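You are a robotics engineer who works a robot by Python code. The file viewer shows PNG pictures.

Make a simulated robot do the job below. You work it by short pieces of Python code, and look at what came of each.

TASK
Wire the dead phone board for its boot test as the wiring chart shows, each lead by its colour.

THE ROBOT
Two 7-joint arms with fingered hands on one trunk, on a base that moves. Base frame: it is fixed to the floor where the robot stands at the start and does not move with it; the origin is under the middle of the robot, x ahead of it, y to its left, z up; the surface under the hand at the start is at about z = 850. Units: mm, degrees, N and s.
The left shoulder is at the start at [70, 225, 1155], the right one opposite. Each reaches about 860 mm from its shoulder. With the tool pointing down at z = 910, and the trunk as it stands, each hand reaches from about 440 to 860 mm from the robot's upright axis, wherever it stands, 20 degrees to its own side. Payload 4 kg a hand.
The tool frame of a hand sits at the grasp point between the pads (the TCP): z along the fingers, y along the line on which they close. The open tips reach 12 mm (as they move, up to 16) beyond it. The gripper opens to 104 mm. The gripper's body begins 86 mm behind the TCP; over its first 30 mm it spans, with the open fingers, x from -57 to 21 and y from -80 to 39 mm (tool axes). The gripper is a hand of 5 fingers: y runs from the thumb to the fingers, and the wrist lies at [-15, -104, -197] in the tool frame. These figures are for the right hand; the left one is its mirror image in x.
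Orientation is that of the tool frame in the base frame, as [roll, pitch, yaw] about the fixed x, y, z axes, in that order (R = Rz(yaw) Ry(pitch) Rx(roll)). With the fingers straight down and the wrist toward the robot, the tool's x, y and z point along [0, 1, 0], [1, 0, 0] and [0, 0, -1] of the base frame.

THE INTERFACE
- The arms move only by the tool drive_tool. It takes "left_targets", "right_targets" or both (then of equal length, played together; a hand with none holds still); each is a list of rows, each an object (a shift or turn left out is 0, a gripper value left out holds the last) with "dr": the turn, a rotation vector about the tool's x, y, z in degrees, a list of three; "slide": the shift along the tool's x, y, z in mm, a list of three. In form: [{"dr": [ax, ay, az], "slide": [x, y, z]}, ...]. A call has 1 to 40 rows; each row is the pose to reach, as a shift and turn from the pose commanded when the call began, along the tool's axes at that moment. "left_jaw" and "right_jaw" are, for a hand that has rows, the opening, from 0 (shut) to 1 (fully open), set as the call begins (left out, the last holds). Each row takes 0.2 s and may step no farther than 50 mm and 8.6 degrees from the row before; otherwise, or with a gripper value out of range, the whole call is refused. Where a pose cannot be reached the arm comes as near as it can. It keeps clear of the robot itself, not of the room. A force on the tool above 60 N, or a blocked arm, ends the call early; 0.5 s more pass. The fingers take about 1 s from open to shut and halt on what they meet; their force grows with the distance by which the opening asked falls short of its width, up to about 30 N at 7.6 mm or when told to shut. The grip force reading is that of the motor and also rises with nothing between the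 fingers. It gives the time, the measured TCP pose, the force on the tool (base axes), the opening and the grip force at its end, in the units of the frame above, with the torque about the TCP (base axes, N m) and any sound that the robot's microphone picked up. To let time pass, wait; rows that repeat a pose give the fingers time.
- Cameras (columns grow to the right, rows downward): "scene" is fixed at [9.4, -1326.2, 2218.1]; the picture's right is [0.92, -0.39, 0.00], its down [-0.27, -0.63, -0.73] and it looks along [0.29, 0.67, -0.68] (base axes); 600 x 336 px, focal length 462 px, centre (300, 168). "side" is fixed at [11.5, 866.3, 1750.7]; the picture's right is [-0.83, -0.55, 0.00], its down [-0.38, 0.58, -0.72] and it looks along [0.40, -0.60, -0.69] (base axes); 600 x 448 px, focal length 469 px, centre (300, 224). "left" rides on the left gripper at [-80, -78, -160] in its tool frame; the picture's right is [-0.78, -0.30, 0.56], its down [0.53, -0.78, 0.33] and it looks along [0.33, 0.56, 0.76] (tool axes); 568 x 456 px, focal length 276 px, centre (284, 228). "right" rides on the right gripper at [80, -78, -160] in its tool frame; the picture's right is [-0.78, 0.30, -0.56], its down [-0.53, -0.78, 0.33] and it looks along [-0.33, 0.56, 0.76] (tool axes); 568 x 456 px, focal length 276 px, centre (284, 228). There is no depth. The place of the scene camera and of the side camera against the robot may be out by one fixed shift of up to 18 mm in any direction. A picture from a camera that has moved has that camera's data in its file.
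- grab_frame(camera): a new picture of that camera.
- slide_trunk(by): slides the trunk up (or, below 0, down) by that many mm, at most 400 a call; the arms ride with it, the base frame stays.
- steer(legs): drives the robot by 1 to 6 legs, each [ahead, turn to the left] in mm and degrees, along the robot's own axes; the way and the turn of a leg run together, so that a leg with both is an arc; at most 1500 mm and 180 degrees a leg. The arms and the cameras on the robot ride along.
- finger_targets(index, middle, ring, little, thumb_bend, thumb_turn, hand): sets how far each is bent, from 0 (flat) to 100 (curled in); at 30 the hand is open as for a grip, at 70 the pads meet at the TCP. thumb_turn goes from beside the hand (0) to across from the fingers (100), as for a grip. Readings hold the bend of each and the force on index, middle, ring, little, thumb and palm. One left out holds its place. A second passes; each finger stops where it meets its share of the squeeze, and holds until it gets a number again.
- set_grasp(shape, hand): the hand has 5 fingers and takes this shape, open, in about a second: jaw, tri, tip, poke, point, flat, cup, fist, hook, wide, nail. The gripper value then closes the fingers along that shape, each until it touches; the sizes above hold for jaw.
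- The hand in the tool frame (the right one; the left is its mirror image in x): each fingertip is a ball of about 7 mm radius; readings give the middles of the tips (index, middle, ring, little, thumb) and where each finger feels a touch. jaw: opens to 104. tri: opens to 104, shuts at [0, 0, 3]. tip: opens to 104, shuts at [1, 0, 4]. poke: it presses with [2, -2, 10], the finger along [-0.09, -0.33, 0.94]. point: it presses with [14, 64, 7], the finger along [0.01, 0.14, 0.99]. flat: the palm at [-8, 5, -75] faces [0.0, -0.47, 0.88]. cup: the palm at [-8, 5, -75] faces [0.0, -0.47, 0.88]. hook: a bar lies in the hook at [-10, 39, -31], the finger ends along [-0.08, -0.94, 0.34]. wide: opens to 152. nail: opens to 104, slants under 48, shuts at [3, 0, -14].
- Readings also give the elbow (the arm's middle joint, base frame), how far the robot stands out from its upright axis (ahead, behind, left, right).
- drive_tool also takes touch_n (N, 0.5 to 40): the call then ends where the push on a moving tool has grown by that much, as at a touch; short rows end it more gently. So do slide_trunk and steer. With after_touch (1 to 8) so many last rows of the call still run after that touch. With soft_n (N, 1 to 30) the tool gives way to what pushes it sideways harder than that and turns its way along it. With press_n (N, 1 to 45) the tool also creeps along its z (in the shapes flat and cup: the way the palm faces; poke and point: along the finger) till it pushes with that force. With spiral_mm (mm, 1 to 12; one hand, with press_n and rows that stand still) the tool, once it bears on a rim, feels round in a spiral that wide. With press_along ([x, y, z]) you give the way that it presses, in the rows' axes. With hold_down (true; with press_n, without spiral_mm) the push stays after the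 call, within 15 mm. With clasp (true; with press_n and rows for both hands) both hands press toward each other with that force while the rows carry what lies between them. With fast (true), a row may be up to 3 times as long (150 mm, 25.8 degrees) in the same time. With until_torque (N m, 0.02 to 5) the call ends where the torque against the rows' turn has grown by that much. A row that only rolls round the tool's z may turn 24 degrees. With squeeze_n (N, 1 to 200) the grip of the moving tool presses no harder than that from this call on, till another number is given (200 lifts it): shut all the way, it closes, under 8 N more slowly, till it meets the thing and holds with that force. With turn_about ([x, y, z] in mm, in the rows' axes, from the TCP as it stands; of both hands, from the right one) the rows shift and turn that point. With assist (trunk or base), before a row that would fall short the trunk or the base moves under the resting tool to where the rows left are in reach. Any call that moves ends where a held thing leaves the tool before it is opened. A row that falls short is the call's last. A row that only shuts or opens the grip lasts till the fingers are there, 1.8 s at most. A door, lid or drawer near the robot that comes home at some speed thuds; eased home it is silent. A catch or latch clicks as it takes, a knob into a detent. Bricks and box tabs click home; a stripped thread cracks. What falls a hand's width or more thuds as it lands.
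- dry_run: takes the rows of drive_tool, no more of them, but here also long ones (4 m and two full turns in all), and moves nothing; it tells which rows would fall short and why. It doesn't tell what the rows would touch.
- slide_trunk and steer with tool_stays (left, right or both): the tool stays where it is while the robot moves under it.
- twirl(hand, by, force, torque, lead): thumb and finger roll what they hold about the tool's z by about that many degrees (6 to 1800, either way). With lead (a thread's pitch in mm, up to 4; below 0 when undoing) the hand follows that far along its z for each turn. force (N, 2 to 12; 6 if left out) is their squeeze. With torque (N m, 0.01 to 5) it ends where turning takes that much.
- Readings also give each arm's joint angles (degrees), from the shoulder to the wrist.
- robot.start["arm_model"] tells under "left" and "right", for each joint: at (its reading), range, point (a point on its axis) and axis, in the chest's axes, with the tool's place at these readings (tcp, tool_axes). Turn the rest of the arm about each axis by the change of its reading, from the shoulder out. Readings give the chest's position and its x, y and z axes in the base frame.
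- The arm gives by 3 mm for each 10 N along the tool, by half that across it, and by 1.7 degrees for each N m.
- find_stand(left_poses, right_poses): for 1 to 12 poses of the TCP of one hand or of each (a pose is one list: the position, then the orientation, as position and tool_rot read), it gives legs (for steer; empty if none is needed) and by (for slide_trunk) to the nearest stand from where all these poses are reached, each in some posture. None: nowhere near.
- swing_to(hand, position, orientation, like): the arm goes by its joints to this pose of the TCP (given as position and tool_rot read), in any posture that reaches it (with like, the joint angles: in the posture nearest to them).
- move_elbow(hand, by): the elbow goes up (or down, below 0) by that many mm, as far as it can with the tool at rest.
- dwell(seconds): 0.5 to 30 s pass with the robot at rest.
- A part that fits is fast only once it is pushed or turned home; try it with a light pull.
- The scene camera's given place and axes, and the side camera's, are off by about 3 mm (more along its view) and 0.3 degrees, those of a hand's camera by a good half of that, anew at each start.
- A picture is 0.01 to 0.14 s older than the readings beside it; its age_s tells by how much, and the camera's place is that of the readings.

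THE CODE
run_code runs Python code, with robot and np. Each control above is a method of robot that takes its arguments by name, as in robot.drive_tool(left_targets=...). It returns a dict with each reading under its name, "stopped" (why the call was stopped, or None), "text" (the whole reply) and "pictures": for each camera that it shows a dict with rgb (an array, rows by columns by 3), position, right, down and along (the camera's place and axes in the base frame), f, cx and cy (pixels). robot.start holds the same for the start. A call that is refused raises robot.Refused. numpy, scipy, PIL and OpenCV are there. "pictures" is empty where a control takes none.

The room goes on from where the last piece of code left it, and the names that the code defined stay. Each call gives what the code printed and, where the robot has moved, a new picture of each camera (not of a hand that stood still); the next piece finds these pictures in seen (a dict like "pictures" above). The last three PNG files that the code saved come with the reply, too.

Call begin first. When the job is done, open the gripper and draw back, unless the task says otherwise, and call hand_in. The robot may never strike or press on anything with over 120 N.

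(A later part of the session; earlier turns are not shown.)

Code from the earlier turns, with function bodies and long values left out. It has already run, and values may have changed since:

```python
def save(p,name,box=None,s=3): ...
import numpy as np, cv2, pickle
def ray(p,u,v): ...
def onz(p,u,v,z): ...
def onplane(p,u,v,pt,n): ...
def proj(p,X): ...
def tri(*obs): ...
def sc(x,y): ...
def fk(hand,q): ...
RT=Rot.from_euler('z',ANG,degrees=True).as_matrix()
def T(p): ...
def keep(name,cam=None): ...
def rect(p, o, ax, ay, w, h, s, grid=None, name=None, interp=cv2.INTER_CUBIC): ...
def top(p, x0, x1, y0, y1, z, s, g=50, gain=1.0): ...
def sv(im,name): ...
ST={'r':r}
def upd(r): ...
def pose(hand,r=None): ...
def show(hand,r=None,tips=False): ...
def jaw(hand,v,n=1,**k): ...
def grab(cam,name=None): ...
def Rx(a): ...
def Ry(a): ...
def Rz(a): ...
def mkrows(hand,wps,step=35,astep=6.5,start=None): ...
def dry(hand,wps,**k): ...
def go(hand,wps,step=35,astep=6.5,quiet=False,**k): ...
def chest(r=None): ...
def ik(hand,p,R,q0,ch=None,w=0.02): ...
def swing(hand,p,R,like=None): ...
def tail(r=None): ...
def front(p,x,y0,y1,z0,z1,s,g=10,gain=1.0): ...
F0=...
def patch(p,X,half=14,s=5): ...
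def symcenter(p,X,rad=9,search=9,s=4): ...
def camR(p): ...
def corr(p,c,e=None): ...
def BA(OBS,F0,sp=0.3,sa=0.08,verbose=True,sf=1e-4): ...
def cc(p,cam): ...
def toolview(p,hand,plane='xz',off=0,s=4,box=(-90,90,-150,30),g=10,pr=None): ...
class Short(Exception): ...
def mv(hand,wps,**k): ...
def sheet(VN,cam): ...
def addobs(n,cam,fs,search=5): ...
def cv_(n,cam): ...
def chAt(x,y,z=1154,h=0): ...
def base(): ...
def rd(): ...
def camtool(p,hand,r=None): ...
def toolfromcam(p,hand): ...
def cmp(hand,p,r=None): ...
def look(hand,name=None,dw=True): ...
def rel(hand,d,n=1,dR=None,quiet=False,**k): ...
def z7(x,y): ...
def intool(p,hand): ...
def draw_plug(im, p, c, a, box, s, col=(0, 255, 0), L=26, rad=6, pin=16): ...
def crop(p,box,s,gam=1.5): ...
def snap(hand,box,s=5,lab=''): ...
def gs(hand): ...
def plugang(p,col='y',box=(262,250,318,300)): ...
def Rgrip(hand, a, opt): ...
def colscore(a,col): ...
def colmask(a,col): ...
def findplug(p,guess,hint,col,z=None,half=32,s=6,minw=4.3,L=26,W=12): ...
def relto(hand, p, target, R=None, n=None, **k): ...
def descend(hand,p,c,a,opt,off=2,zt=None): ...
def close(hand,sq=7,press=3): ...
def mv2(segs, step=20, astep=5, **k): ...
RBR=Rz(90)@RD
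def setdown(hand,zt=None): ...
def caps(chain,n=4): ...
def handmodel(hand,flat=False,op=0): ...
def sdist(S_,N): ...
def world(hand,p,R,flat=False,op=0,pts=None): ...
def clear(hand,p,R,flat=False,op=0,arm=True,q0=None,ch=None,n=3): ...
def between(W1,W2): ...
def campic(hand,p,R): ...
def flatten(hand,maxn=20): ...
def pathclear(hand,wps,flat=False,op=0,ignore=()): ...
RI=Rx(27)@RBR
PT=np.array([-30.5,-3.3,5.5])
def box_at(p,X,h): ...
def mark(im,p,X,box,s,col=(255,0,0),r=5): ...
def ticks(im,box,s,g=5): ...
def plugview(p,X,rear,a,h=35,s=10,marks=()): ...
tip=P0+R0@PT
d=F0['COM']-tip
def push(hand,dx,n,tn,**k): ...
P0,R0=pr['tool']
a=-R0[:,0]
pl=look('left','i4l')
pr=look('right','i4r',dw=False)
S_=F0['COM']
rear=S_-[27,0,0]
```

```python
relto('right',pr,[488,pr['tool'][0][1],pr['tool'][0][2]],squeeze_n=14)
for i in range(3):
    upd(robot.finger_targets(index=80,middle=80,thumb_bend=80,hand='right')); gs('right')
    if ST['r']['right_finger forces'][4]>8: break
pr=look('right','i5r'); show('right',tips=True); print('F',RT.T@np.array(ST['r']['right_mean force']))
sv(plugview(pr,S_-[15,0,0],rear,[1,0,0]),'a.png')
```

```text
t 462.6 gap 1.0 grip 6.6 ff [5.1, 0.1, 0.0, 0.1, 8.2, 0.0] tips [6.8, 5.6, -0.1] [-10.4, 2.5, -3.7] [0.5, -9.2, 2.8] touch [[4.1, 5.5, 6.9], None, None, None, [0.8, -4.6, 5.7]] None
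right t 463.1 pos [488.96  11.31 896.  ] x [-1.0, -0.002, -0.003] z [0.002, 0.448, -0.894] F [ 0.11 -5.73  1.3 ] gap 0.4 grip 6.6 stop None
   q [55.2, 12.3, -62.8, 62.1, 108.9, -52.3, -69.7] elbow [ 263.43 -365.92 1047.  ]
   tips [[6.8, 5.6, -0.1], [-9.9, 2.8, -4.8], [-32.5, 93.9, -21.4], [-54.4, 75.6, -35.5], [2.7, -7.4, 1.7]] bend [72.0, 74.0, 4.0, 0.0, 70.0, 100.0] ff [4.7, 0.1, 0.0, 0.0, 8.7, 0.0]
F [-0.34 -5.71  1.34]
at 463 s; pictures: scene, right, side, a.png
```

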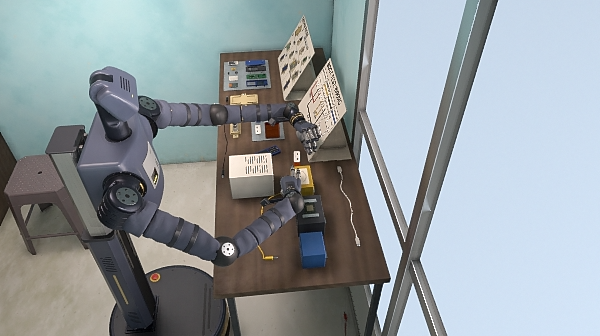

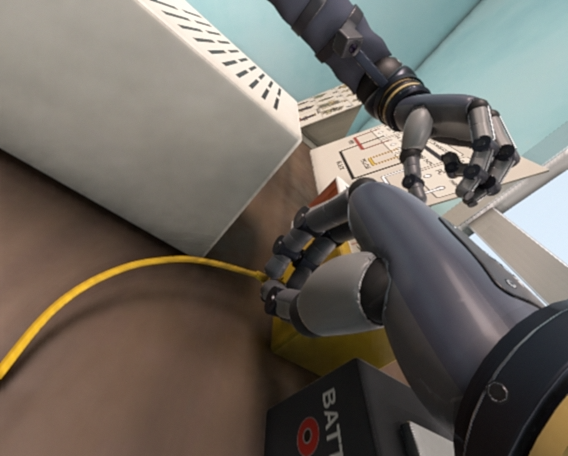

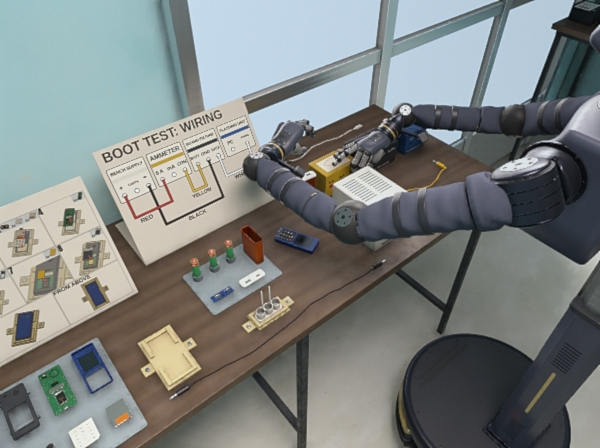

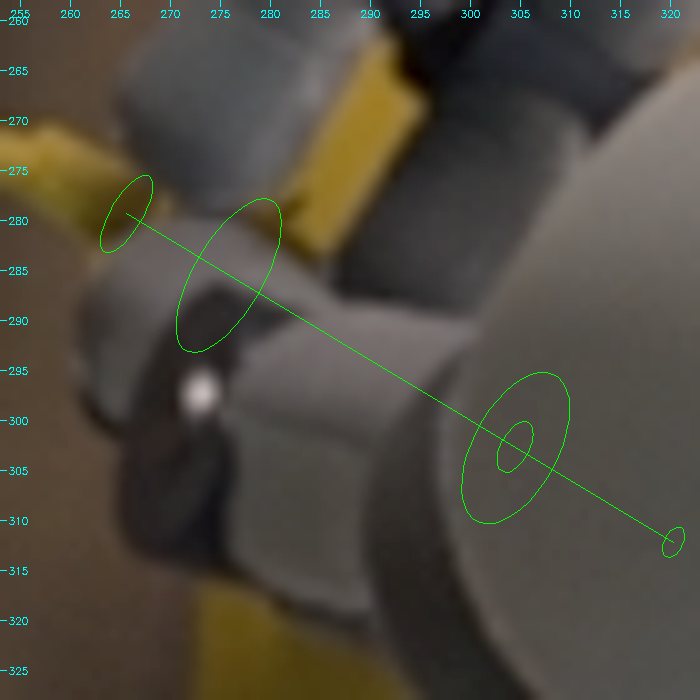

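```python
upd(robot.finger_targets(index=60,middle=60,thumb_bend=60,hand='right')); gs('right')
pr=look('right','i6r'); show('right',tips=True); print('F',RT.T@np.array(ST['r']['right_mean force']))
P0,R0=pr['tool']; print('socket axis in tool',R0.T@(S_-P0))
sv(plugview(pr,S_-[15,0,0],S_-[33,0,0],[1,0,0]),'a.png')
```

```text
t 464.3 gap 25.7 grip 0.1 ff [0.1, 0.1, 0.1, 0.0, 0.0, 0.1] tips [7.3, 18.7, 1.3] [-10.4, 19.7, 4.2] [-0.2, -22.3, 2.2] touch None None
right t 464.8 pos [488.76  15.97 896.4 ] x [-1.0, -0.002, 0.0] z [-0.001, 0.449, -0.893] F [-0.01 -0.32 -1.4 ] gap 25.4 grip 0.1 stop None
   q [55.1, 12.0, -62.8, 62.0, 108.9, -52.2, -69.8] elbow [ 264.48 -364.23 1044.8 ]
   tips [[5.9, 18.9, 3.3], [-10.4, 19.7, 4.2], [-32.5, 93.9, -21.4], [-54.4, 75.6, -35.5], [-1.3, -21.3, 2.9]] bend [62.0, 60.0, 4.0, 0.0, 50.0, 100.0] ff [0.1, 0.0, 0.0, 0.0, 0.0, 0.0]
F [-0.41 -0.37 -0.2 ]
socket axis in tool [-28.63  -4.37   6.38]
at 465 s; pictures: scene, right, side, a.png
```

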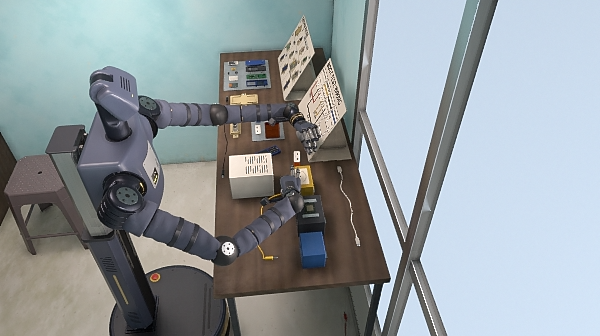

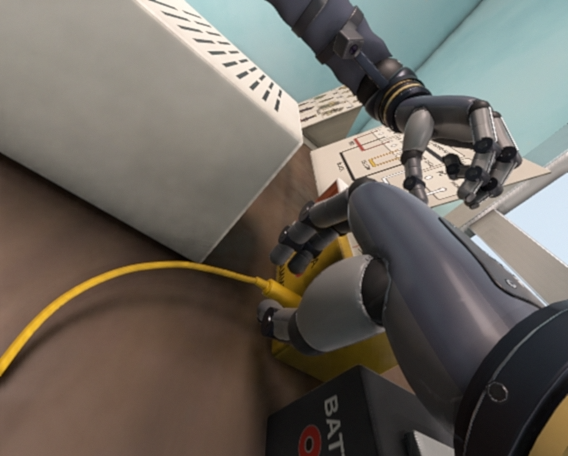

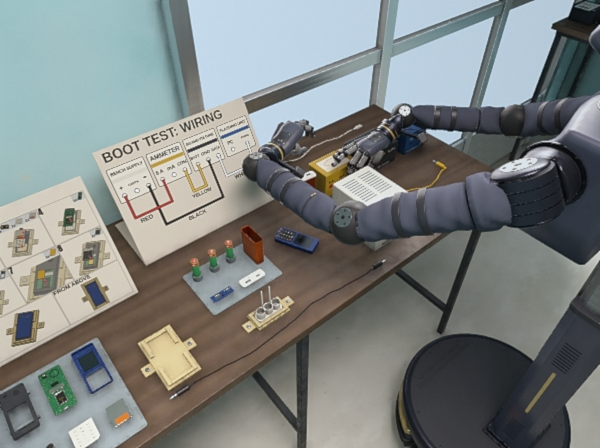

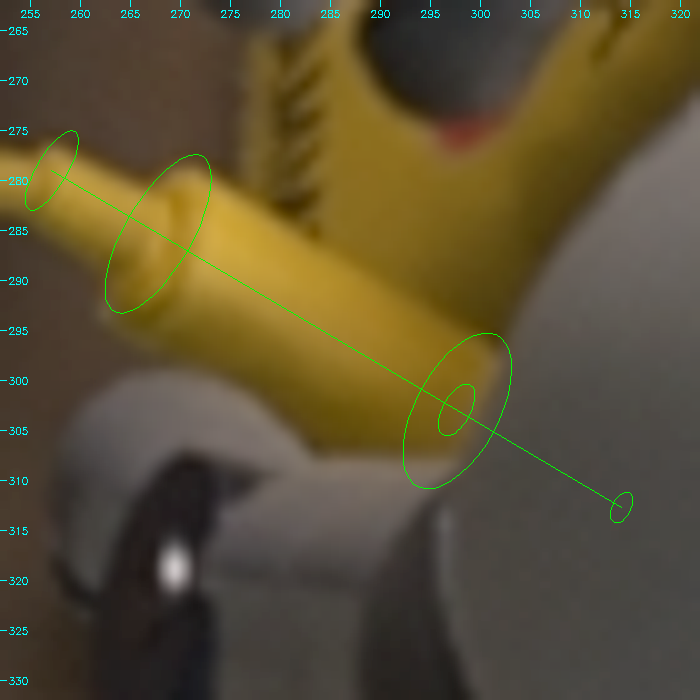

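```python
tg=P0+R0@np.array([0,-2.9,5.0]); tg[0]=488.5
print(sdist(*world('right',tg+[11,0,0],R0,True))[:4], 'ring tip z',(tg+R0@np.array(ST['r']['right_fingertips'][2]))[2]-7)
relto('right',pr,tg)
for i in range(3):
    upd(robot.finger_targets(index=72,middle=76,thumb_bend=76,hand='right')); gs('right')
    if ST['r']['right_finger forces'][4]>6: break
pr=look('right','i7r'); show('right',tips=True); gs('right'); print('F',RT.T@np.array(ST['r']['right_mean force']))
sv(plugview(pr,S_-[15,0,0],S_-[33,0,0],[1,0,0]),'a.png')
```

```text
[(-0.1, 'middle', 'ammeter'), (8.9, 'thumb', 'fixture'), (12.3, 'wrist', 'clamps'), (22.8, 'thumb', 'table')] ring tip z 945.2414130723577
t 466.6 gap 6.3 grip 10.1 ff [3.6, 5.3, 0.0, 0.0, 10.4, 0.1] tips [5.9, 11.5, 4.2] [-11.2, 11.2, -0.4] [0.6, -9.7, 3.9] touch [[2.4, 6.7, 3.7], [-11.0, 6.5, 0.5], None, None, [-0.3, -3.6, 4.1]] None
right t 467.1 pos [487.9   14.02 890.2 ] x [-1.0, -0.005, -0.003] z [0.001, 0.449, -0.893] F [-0.23 -2.27  0.3 ] gap 6.6 grip 9.3 stop None
   q [54.6, 11.9, -62.6, 61.6, 108.9, -52.3, -70.7] elbow [ 259.42 -362.45 1042.  ]
   tips [[5.9, 11.5, 4.2], [-11.2, 11.2, -0.4], [-32.5, 93.9, -21.4], [-54.4, 75.6, -35.5], [0.6, -9.7, 3.9]] bend [67.0, 70.0, 4.0, 0.0, 71.0, 100.0] ff [3.6, 5.2, 0.0, 0.0, 10.5, 0.1]
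t 467.1 gap 6.6 grip 9.3 ff [3.6, 5.2, 0.0, 0.0, 10.5, 0.1] tips [5.9, 11.5, 4.2] [-11.2, 11.2, -0.4] [0.6, -9.7, 3.9] touch [[2.5, 6.8, 3.4], [-11.7, 5.8, 2.0], None, None, [0.3, -4.4, 4.1]] None
F [-0.33 -2.09 -0.59]
at 467 s; pictures: scene, right, side, a.png
```

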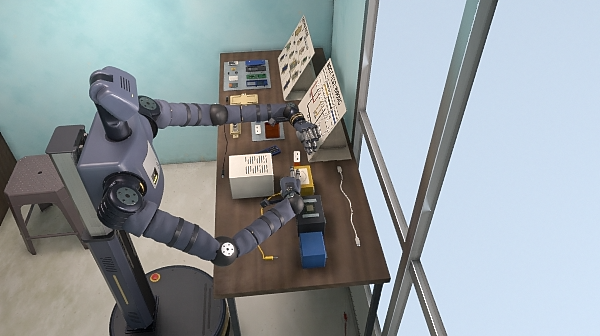

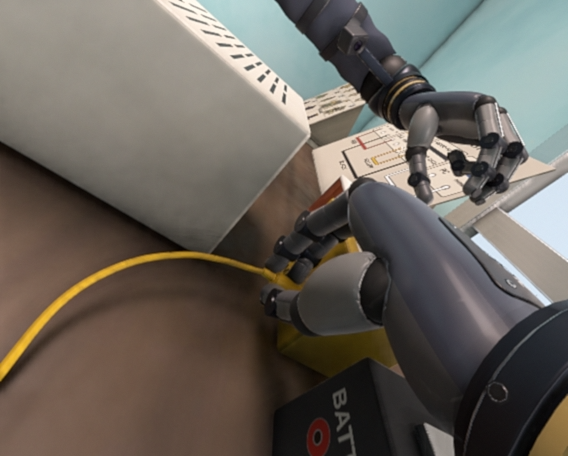

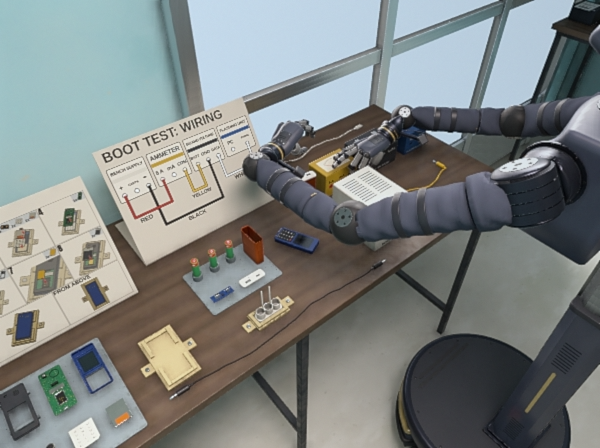

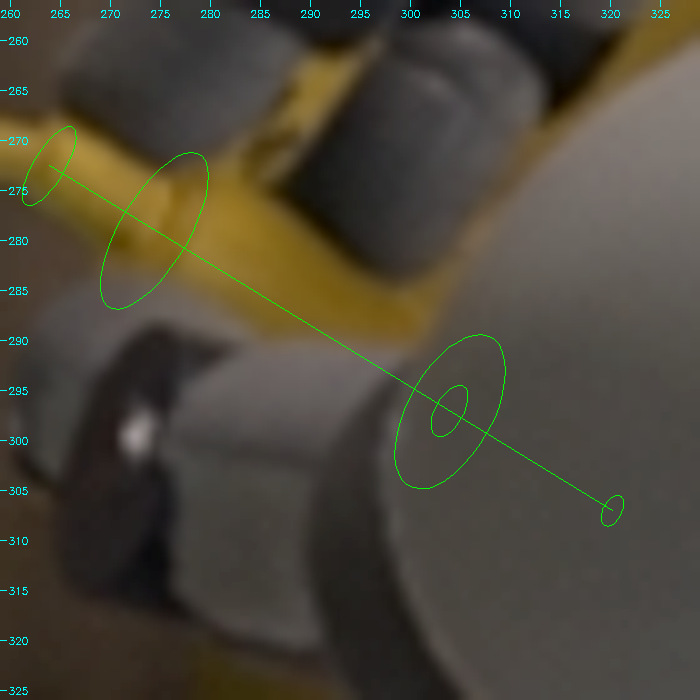

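```python
def steps(hand,n,dx=1.5,fmax=14,xmax=None):
    for i in range(n):
        r=rel(hand,[dx,0,0],1,quiet=True); h=[l for l in r['text'].split('\n') if 'heard' in l]
        F=RT.T@np.array(r[hand+'_wrist_force']); t=r[hand+'_fingertips']
        print(i,pose(hand)[0],'F',F,'ff',r[hand+'_finger forces'],'tipx',t[0][0],t[1][0],t[4][0],h,r['stopped'] or '')
        if -F[0]>fmax or r['stopped'] or (xmax and pose(hand)[0][0]>xmax): break
rel('right',[0,-1,0],1,quiet=True)
steps('right',10,1.5,13,499)
pl=look('left','i8l'); pr=look('right','i8r',dw=False); gs('right')
sv(np.hstack([plugview(pl,S_-[15,0,0],S_-[27,0,0],[1,0,0]),plugview(pr,S_-[15,0,0],S_-[27,0,0],[1,0,0])]),'a.png')
```

```text
0 [488.06  13.86 890.2 ] F [-2.33 -1.25  1.2 ] ff [4.4, 5.6, 0.1, 0.0, 10.3, 0.0] tipx 5.9 -11.2 0.6 [] 
1 [487.56  14.13 890.7 ] F [-3.71 -1.89 -0.3 ] ff [4.8, 4.8, 0.0, 0.0, 10.8, 0.0] tipx 7.3 -11.2 0.6 [] 
2 [487.78  14.09 890.6 ] F [-5.49 -2.55  0.6 ] ff [5.6, 5.3, 0.0, 0.1, 10.4, 0.0] tipx 7.3 -11.2 0.6 [] 
3 [488.84  13.69 892.  ] F [-7.22 -2.04  0.5 ] ff [6.6, 4.9, 0.0, 0.1, 10.4, 0.0] tipx 7.3 -11.2 1.7 [] 
4 [489.13  15.45 891.3 ] F [-10.03  -1.76   0.6 ] ff [7.3, 4.9, 0.0, 0.0, 11.1, 0.0] tipx 7.3 -11.2 1.7 [] 
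5 [489.48  15.35 891.1 ] F [-11.62  -2.36   1.7 ] ff [7.5, 5.3, 0.0, 0.0, 10.8, 0.0] tipx 7.3 -11.2 2.3 [] 
6 [492.41  16.69 890.6 ] F [-8.91 -0.99  1.2 ] ff [4.6, 4.9, 0.1, 0.0, 11.0, 0.0] tipx 7.5 -11.5 5.2 [] 
7 [492.86  16.61 890.5 ] F [-9.39 -1.46  1.9 ] ff [4.8, 5.4, 0.0, 0.1, 11.0, 0.0] tipx 7.5 -11.5 5.2 [] 
8 [493.6   14.23 891.6 ] F [-10.08  -1.26   2.2 ] ff [4.5, 5.2, 0.0, 0.0, 11.2, 0.0] tipx 7.5 -11.5 6.7 [] 
9 [495.55  13.68 892.9 ] F [-12.68  -1.65   0.8 ] ff [4.1, 5.1, 0.0, 0.0, 11.5, 0.0] tipx 7.5 -10.7 8.4 [] 
t 472.4 gap 7.2 grip 10.7 ff [4.2, 5.1, 0.0, 0.0, 11.2, 0.1] tips [7.5, 12.3, 4.9] [-10.7, 10.6, -1.0] [8.4, -9.7, 4.3] touch [[7.1, 8.2, 4.0], [-10.9, 4.5, 0.7], None, None, [7.3, -5.0, 4.2]] None
at 472 s; pictures: scene, right, side, a.png
```

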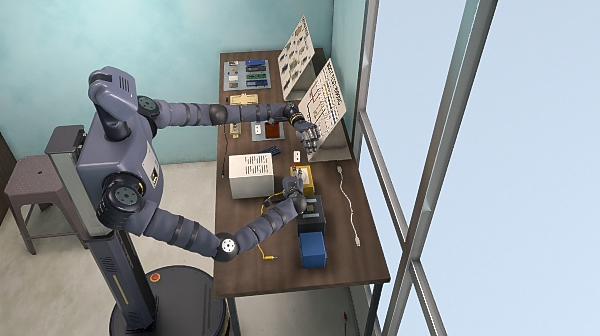

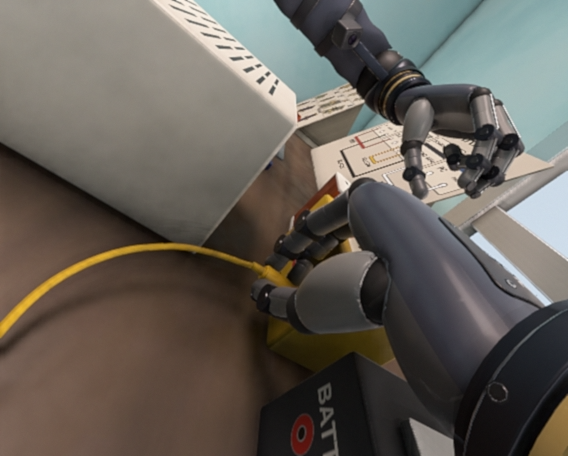

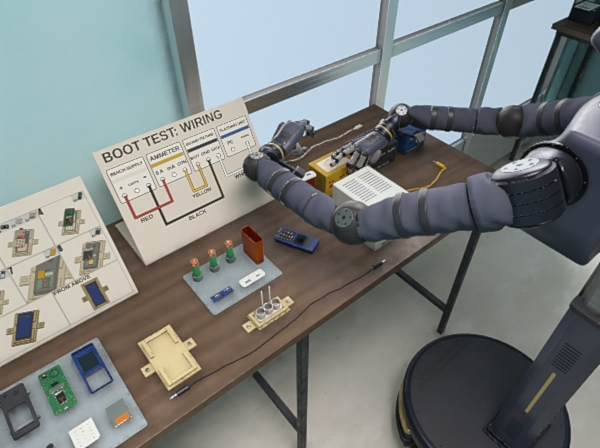

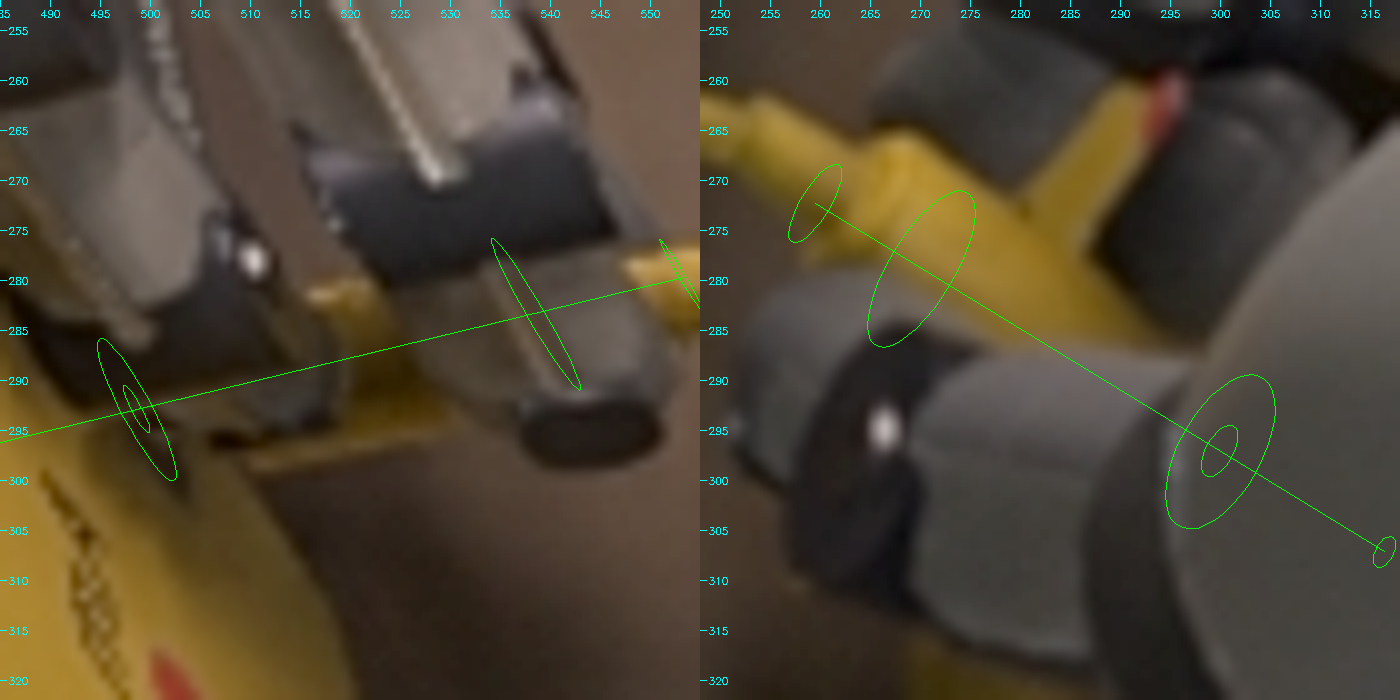

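```python
rel('right',[-6,0,0],2,quiet=True); show('right')
upd(robot.finger_targets(index=58,middle=58,thumb_bend=58,hand='right')); gs('right')
upd(robot.finger_targets(index=58,middle=58,hand='right')); gs('right')
P0,R0=pose('right')
rel('right',-R0[:,2]*25+np.array([-8,0,0]),3,quiet=True)
pr=look('right','i9r')
mv('right',[([470,-60,960],Rx(20)@RBR)])
pl=look('left','i9l'); pr2=look('right','i10r',dw=False)
sv(np.hstack([plugview(p,S_-[15,0,0],None,None,marks=[S_,S_-[27,0,0]],s=8) for p in (pl,pr,pr2)]),'a.png')
```

```text
right t 473.1 pos [495.31  14.13 891.2 ] x [-1.0, -0.005, -0.003] z [0.001, 0.451, -0.893] F [-2.33 -0.93  0.4 ] gap 7.2 grip 11.2 stop None
   q [55.1, 10.7, -61.6, 58.7, 109.2, -53.7, -72.2] elbow [ 263.28 -356.01 1045.5 ]
t 474.3 gap 34.1 grip 0.1 ff [0.0, 0.0, 0.0, 0.0, 0.0, 0.0] tips [6.1, 24.0, 3.9] [-10.8, 23.3, 3.2] [-0.3, -24.8, 3.5] touch None None
t 475.2 gap 34.1 grip 0.0 ff [0.0, 0.1, 0.1, 0.0, 0.1, 0.0] tips [6.1, 24.0, 3.9] [-11.5, 24.4, 4.2] [-0.3, -24.8, 3.5] touch None None
right t 477.9 pos [470.78 -60.12 958.8 ] x [-1.0, 0.0, 0.002] z [-0.002, 0.339, -0.941] F [-0.38  0.2  -0.2 ] gap 34.1 grip 0.1 stop None
   q [61.4, 25.8, -64.9, 80.0, 105.9, -56.5, -54.3] elbow [ 261.32 -439.16 1085.2 ]
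   err [ 0.78 -0.12 -1.2 ] [-0.2  0.1  0. ]
at 478 s; pictures: scene, right, side, a.png
```

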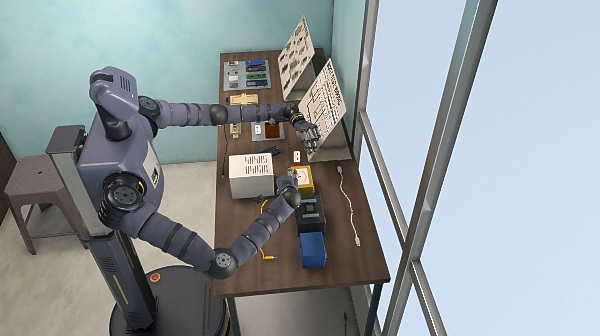

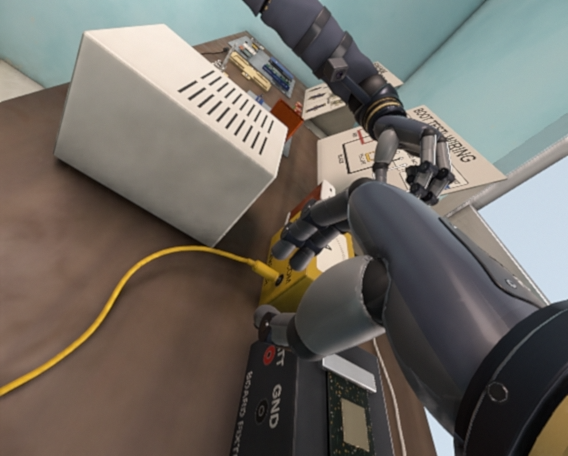

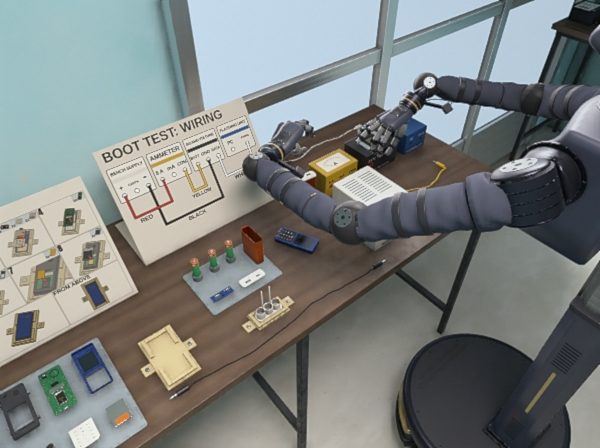

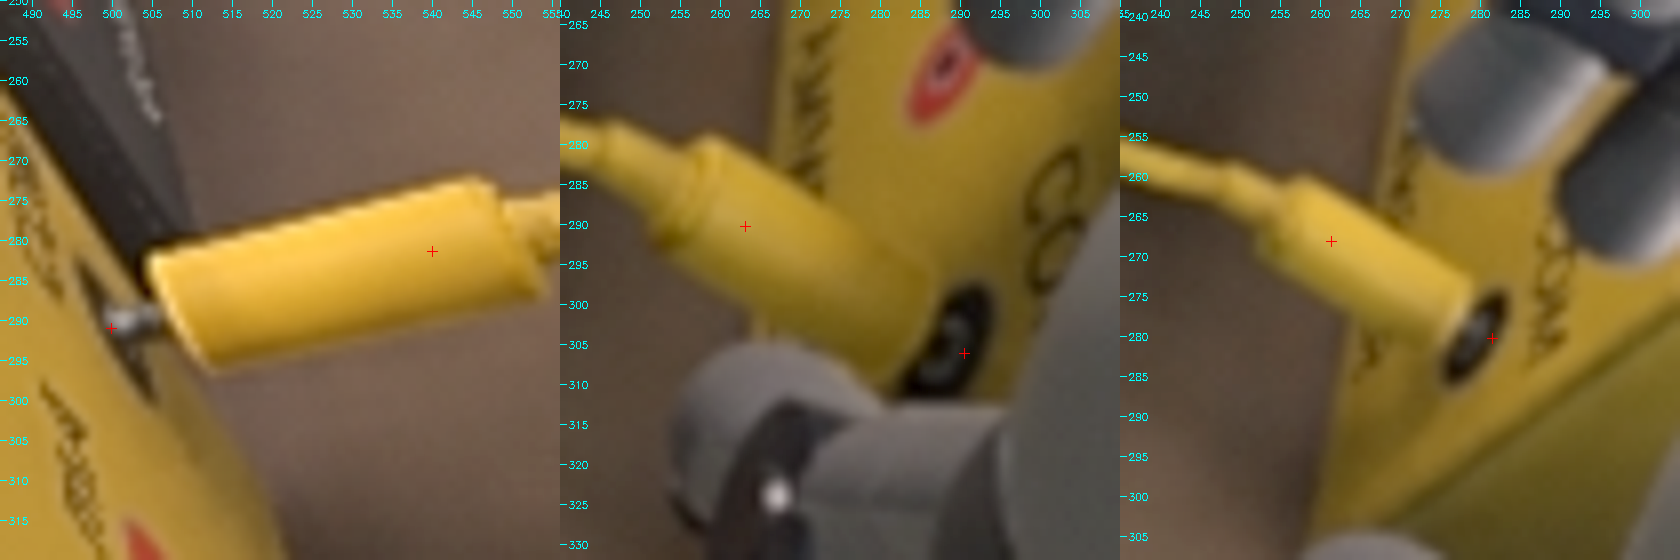

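```python
tcp=S_-RI@np.array([0,-0.5,1.0]); tcp[0]=489
mv('right',[(tcp-RI[:,2]*30,RI)],quiet=True)
pr=look('right'); relto('right',pr,tcp,RI,n=4,squeeze_n=200)
pr=look('right','i11r'); P0,R0=pr['tool']; print('axis in tool',R0.T@(S_-P0))
a=plugview(pr,S_-[15,0,0],S_-[33,0,0],[1,0,0])
for i in range(2):
    upd(robot.finger_targets(index=78,middle=78,thumb_bend=80,hand='right')); gs('right')
    if ST['r']['right_finger forces'][4]>15: break
pr=look('right','i12r'); show('right',tips=True); gs('right'); print('F',RT.T@np.array(ST['r']['right_mean force']))
sv(np.hstack([a,plugview(pr,S_-[15,0,0],S_-[33,0,0],[1,0,0])]),'a.png')
```

```text
axis in tool [-28.25   0.65   2.51]
t 482.9 gap 6.1 grip 20.9 ff [10.3, 10.3, 0.1, 0.0, 20.5, 0.0] tips [6.1, 11.9, 1.6] [-13.0, 11.2, -1.5] [0.2, -8.8, 4.5] touch [[3.7, 7.8, 1.9], [-13.2, 6.2, 1.1], None, None, [0.8, -4.5, 2.8]] None
right t 483.4 pos [488.8   13.15 889.7 ] x [-1.0, -0.003, -0.002] z [-0.0, 0.454, -0.891] F [-1.04  1.67  2.3 ] gap 6.1 grip 21.4 stop None
   q [54.6, 11.7, -62.4, 60.6, 109.6, -52.6, -71.7] elbow [ 262.51 -359.92 1043.6 ]
   tips [[6.1, 11.9, 1.6], [-12.4, 10.7, 0.2], [-32.3, 97.1, -23.8], [-54.4, 75.6, -35.5], [0.2, -8.8, 4.5]] bend [69.0, 70.0, 1.0, 0.0, 74.0, 100.0] ff [11.8, 11.0, 0.0, 0.0, 20.5, 0.1]
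t 483.4 gap 6.1 grip 21.4 ff [11.8, 11.0, 0.0, 0.0, 20.5, 0.1] tips [6.1, 11.9, 1.6] [-12.4, 10.7, 0.2] [0.2, -8.8, 4.5] touch [[4.9, 8.3, 2.7], [-11.5, 6.9, 0.7], None, None, [1.1, -4.7, 2.2]] None
F [-1.32  1.79  1.76]
at 483 s; pictures: scene, right, side, a.png
```

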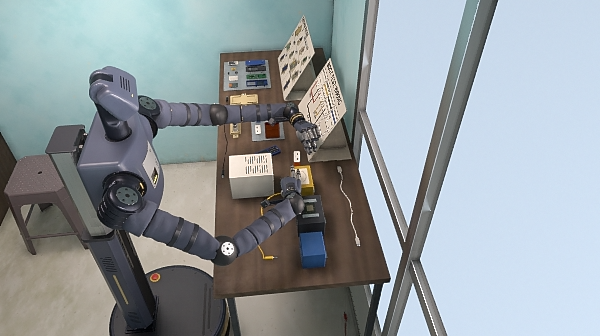

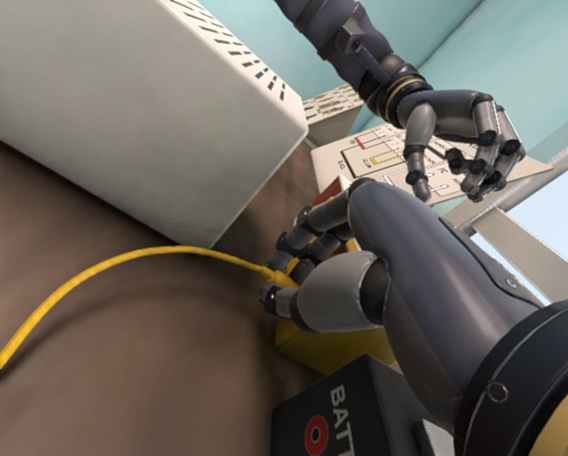

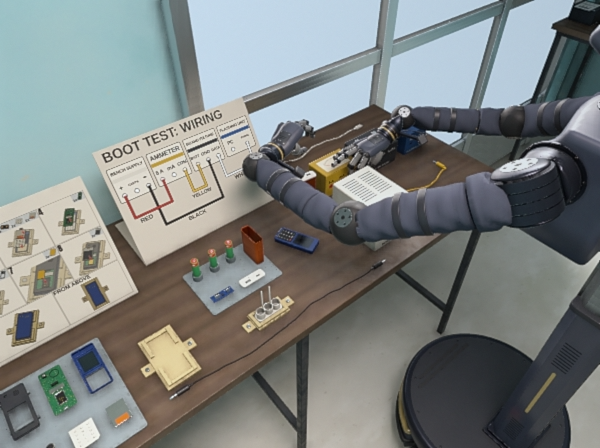

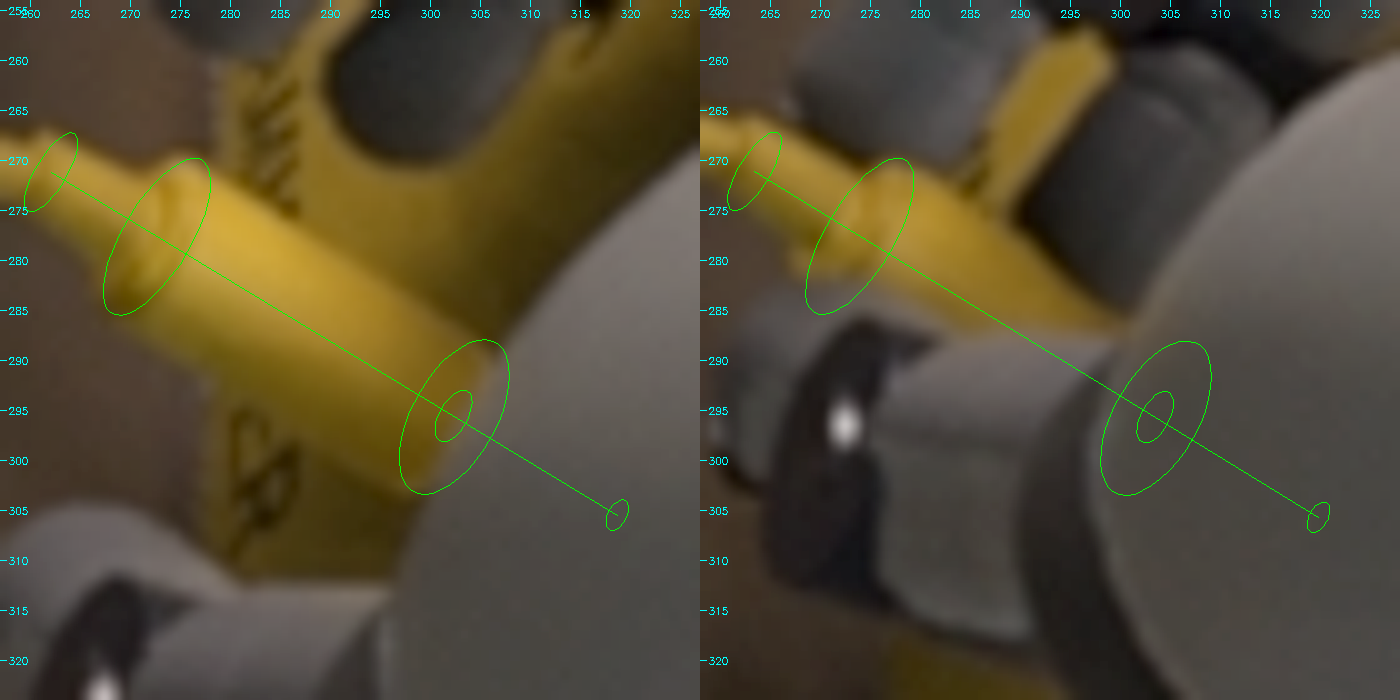

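```python
def steps(hand,n,dx=1.5,fmax=14,xmax=None,kl=0.35,F=None):
    F=RT.T@np.array(ST['r'][hand+'_wrist_force']) if F is None else F
    for i in range(n):
        lat=np.clip(kl*F[1:],-0.8,0.8)
        r=rel(hand,[dx,lat[0],lat[1]],1,quiet=True); h=[l for l in r['text'].split('\n') if 'heard' in l]
        F=RT.T@np.array(r[hand+'_wrist_force']); t=r[hand+'_fingertips']
        print(i,pose(hand)[0],'F',F,'ff',[r[hand+'_finger forces'][j] for j in (0,1,4)],'tipx',t[0][0],t[1][0],t[4][0],h,r['stopped'] or '')
        if -F[0]>fmax or r['stopped'] or (xmax and pose(hand)[0][0]>xmax): break
steps('right',14,2.0,25,498)
pl=look('left','i13l'); pr=look('right','i13r',dw=False); gs('right')
sv(np.hstack([plugview(pl,S_-[15,0,0],S_-[27,0,0],[1,0,0]),plugview(pr,S_-[15,0,0],S_-[33,0,0],[1,0,0])]),'a.png')
```

```text
0 [489.93  14.24 889.5 ] F [-2.59  1.6   1.7 ] ff [12.2, 10.4, 20.6] tipx 6.1 -12.4 1.6 [] 
1 [490.44  14.29 889.6 ] F [-7.38  0.84  2.8 ] ff [12.4, 10.0, 20.7] tipx 6.1 -12.4 1.6 [] 
2 [491.24  14.75 890.7 ] F [-8.66  0.23  0.8 ] ff [11.2, 9.3, 21.2] tipx 6.1 -12.1 3.2 [] 
3 [492.72  14.37 892.  ] F [-10.46   1.98   1.5 ] ff [10.9, 9.6, 20.9] tipx 6.1 -12.1 4.0 [] 
4 [492.73  13.64 891.4 ] F [-12.8   -1.26   0.9 ] ff [10.3, 9.8, 21.3] tipx 6.1 -12.1 5.1 [] 
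5 [493.87  13.37 890.9 ] F [-13.17  -0.75   1.1 ] ff [10.4, 10.4, 21.4] tipx 6.1 -11.8 5.7 [] 
6 [495.76  14.69 892.3 ] F [-14.67  -1.32  -0.4 ] ff [9.8, 11.1, 21.8] tipx 5.4 -11.8 6.8 [] 
7 [495.91  14.53 892.4 ] F [-14.85  -0.75  -0.1 ] ff [9.9, 11.8, 21.6] tipx 6.5 -11.8 6.8 [] 
8 [496.45  14.49 891.2 ] F [-18.94  -1.08   0.1 ] ff [10.0, 14.1, 21.5] tipx 5.5 -11.8 8.0 [] 
9 [496.62  14.96 892.7 ] F [-22.12  -1.97  -0.1 ] ff [9.8, 16.5, 21.6] tipx 5.5 -11.8 9.2 [] 
10 [497.12  14.7  892.7 ] F [-24.12   0.45   0.3 ] ff [10.3, 19.0, 21.2] tipx 7.0 -10.9 9.2 [] 
11 [498.93  14.94 892.1 ] F [-27.03  -0.98  -1.1 ] ff [9.9, 20.9, 21.6] tipx 5.8 -10.9 9.8 [] 
t 489.5 gap 6.0 grip 27.1 ff [9.6, 22.4, 0.0, 0.0, 21.9, 0.0] tips [5.8, 10.1, 1.4] [-10.9, 8.8, -0.6] [9.8, -9.7, 4.4] touch [[7.2, 6.6, 1.2], [-17.4, 31.9, -17.1], None, None, [9.2, -4.0, 3.8]] None
at 490 s; pictures: scene, right, left, side, a.png
```

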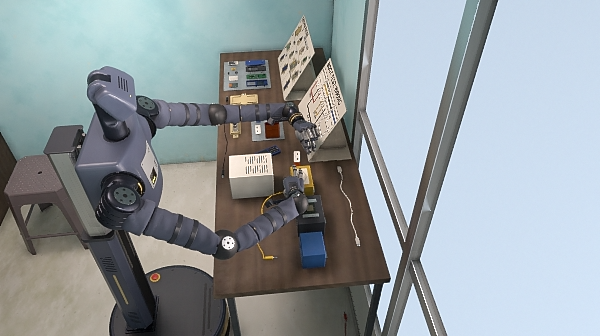

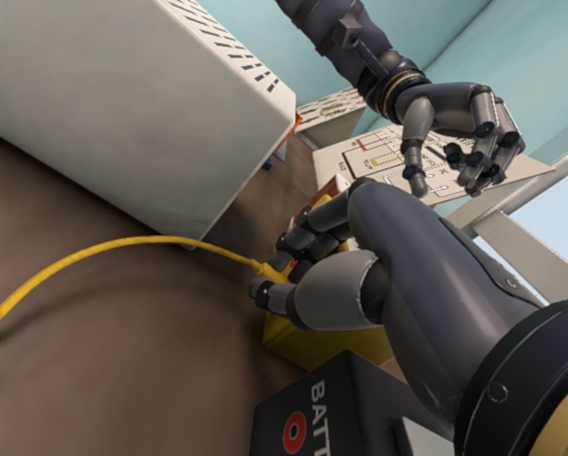

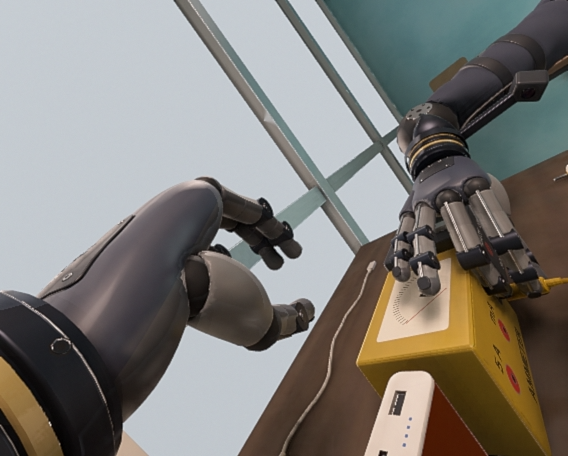

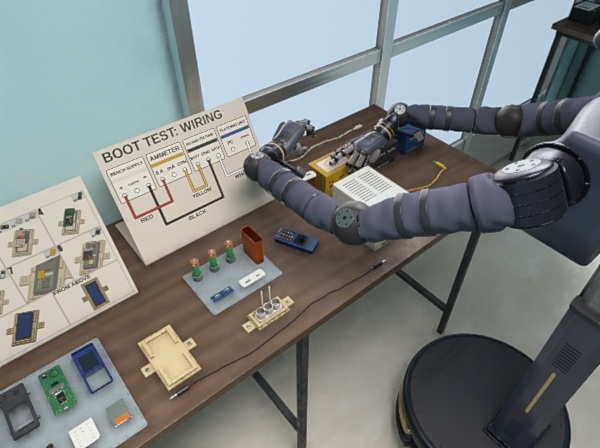

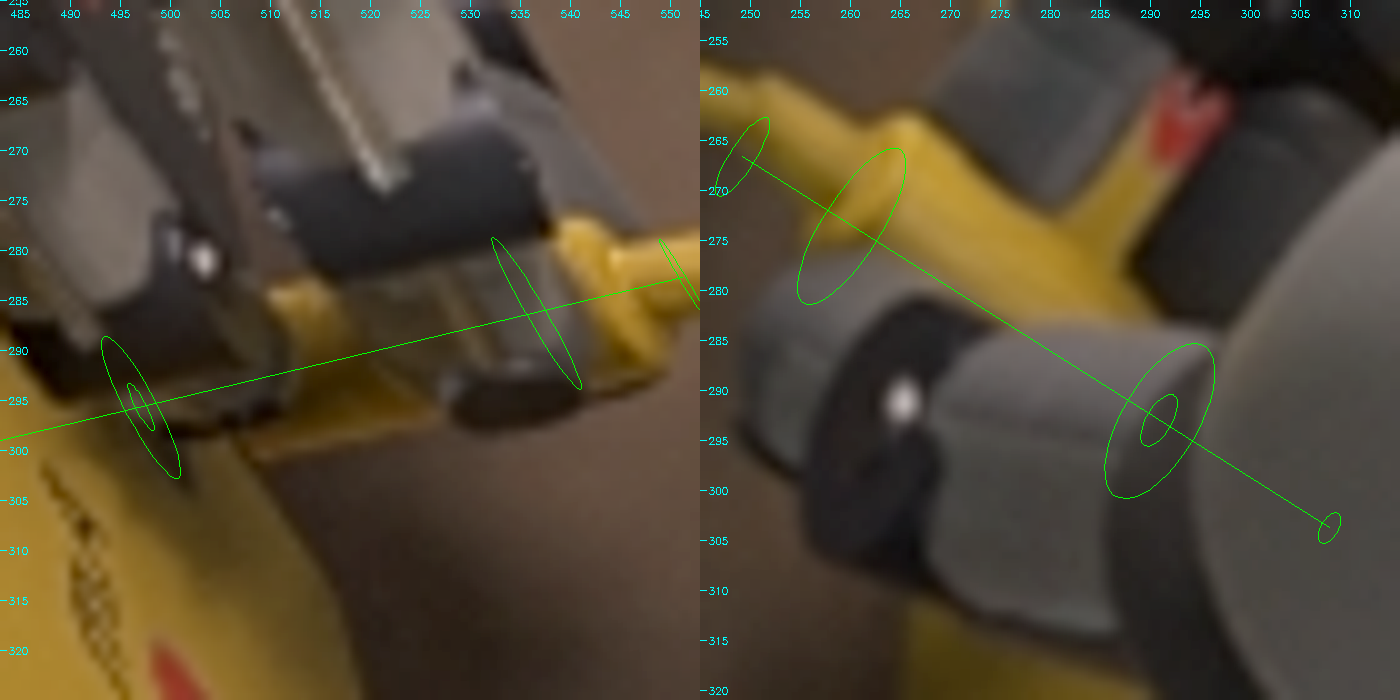

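```python
rel('right',[-13,0,0],3,quiet=True); show('right')
upd(robot.finger_targets(index=58,middle=58,thumb_bend=58,hand='right')); gs('right')
pr=look('right'); tcp=S_-RI@np.array([0,1.5,1.0]); tcp[0]=480
relto('right',pr,tcp,RI,n=2)
pr=look('right','i14r'); P0,R0=pr['tool']; print('axis in tool',R0.T@(S_-P0))
a=plugview(pr,S_-[25,0,0],S_-[33,0,0],[1,0,0])
upd(robot.finger_targets(index=78,middle=76,thumb_bend=80,hand='right')); gs('right')
pr=look('right','i15r'); show('right',tips=True); gs('right'); print('F',RT.T@np.array(ST['r']['right_mean force']))
sv(np.hstack([a,plugview(pr,S_-[25,0,0],S_-[33,0,0],[1,0,0])]),'a.png')
```

```text
right t 490.4 pos [496.67  14.45 892.7 ] x [-1.0, -0.014, -0.009] z [0.001, 0.451, -0.893] F [-7.26  2.45 -1.5 ] gap 5.7 grip 24.7 stop None
   q [55.4, 10.1, -61.3, 57.4, 109.5, -54.5, -73.3] elbow [ 267.06 -353.68 1048.3 ]
t 491.7 gap 46.9 grip 5.0 ff [0.0, 10.5, 0.0, 0.0, 0.0, 0.1] tips [6.2, 28.2, -0.5] [-14.1, 30.5, -1.3] [-0.6, -34.7, 3.7] touch [None, [-21.2, 47.1, -15.2], None, None, None] None
axis in tool [-36.87   2.31   2.54]
t 494.8 gap 0.0 grip 19.6 ff [8.6, 11.7, 0.0, 0.0, 19.8, 0.0] tips [6.2, 8.6, -1.0] [-10.6, 12.2, 0.2] [2.6, -5.6, 2.3] touch [[6.1, 5.3, 0.7], [-10.4, 8.7, -0.2], None, None, [1.8, 0.3, 2.0]] None
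right t 495.3 pos [481.28  13.43 889.9 ] x [-1.0, -0.003, 0.005] z [-0.006, 0.452, -0.892] F [-0.59  2.23  0.4 ] gap 0.0 grip 20.4 stop None
   q [53.4, 12.7, -62.0, 63.5, 107.9, -52.1, -69.5] elbow [ 254.8  -367.14 1037.8 ]
   tips [[6.2, 8.6, -1.0], [-10.6, 12.2, 0.2], [-32.3, 97.1, -23.8], [-54.4, 75.6, -35.5], [2.7, -4.8, 3.1]] bend [71.0, 70.0, 1.0, 0.0, 76.0, 100.0] ff [8.5, 11.7, 0.1, 0.1, 19.9, 0.0]
t 495.3 gap 0.0 grip 20.4 ff [8.5, 11.7, 0.1, 0.1, 19.9, 0.0] tips [6.2, 8.6, -1.0] [-10.6, 12.2, 0.2] [2.7, -4.8, 3.1] touch [[6.3, 5.2, 0.7], [-10.9, 7.9, -0.1], None, None, [1.5, -0.1, 2.1]] None
F [-0.6   1.36  0.55]
at 495 s; pictures: scene, right, left, side, a.png
```

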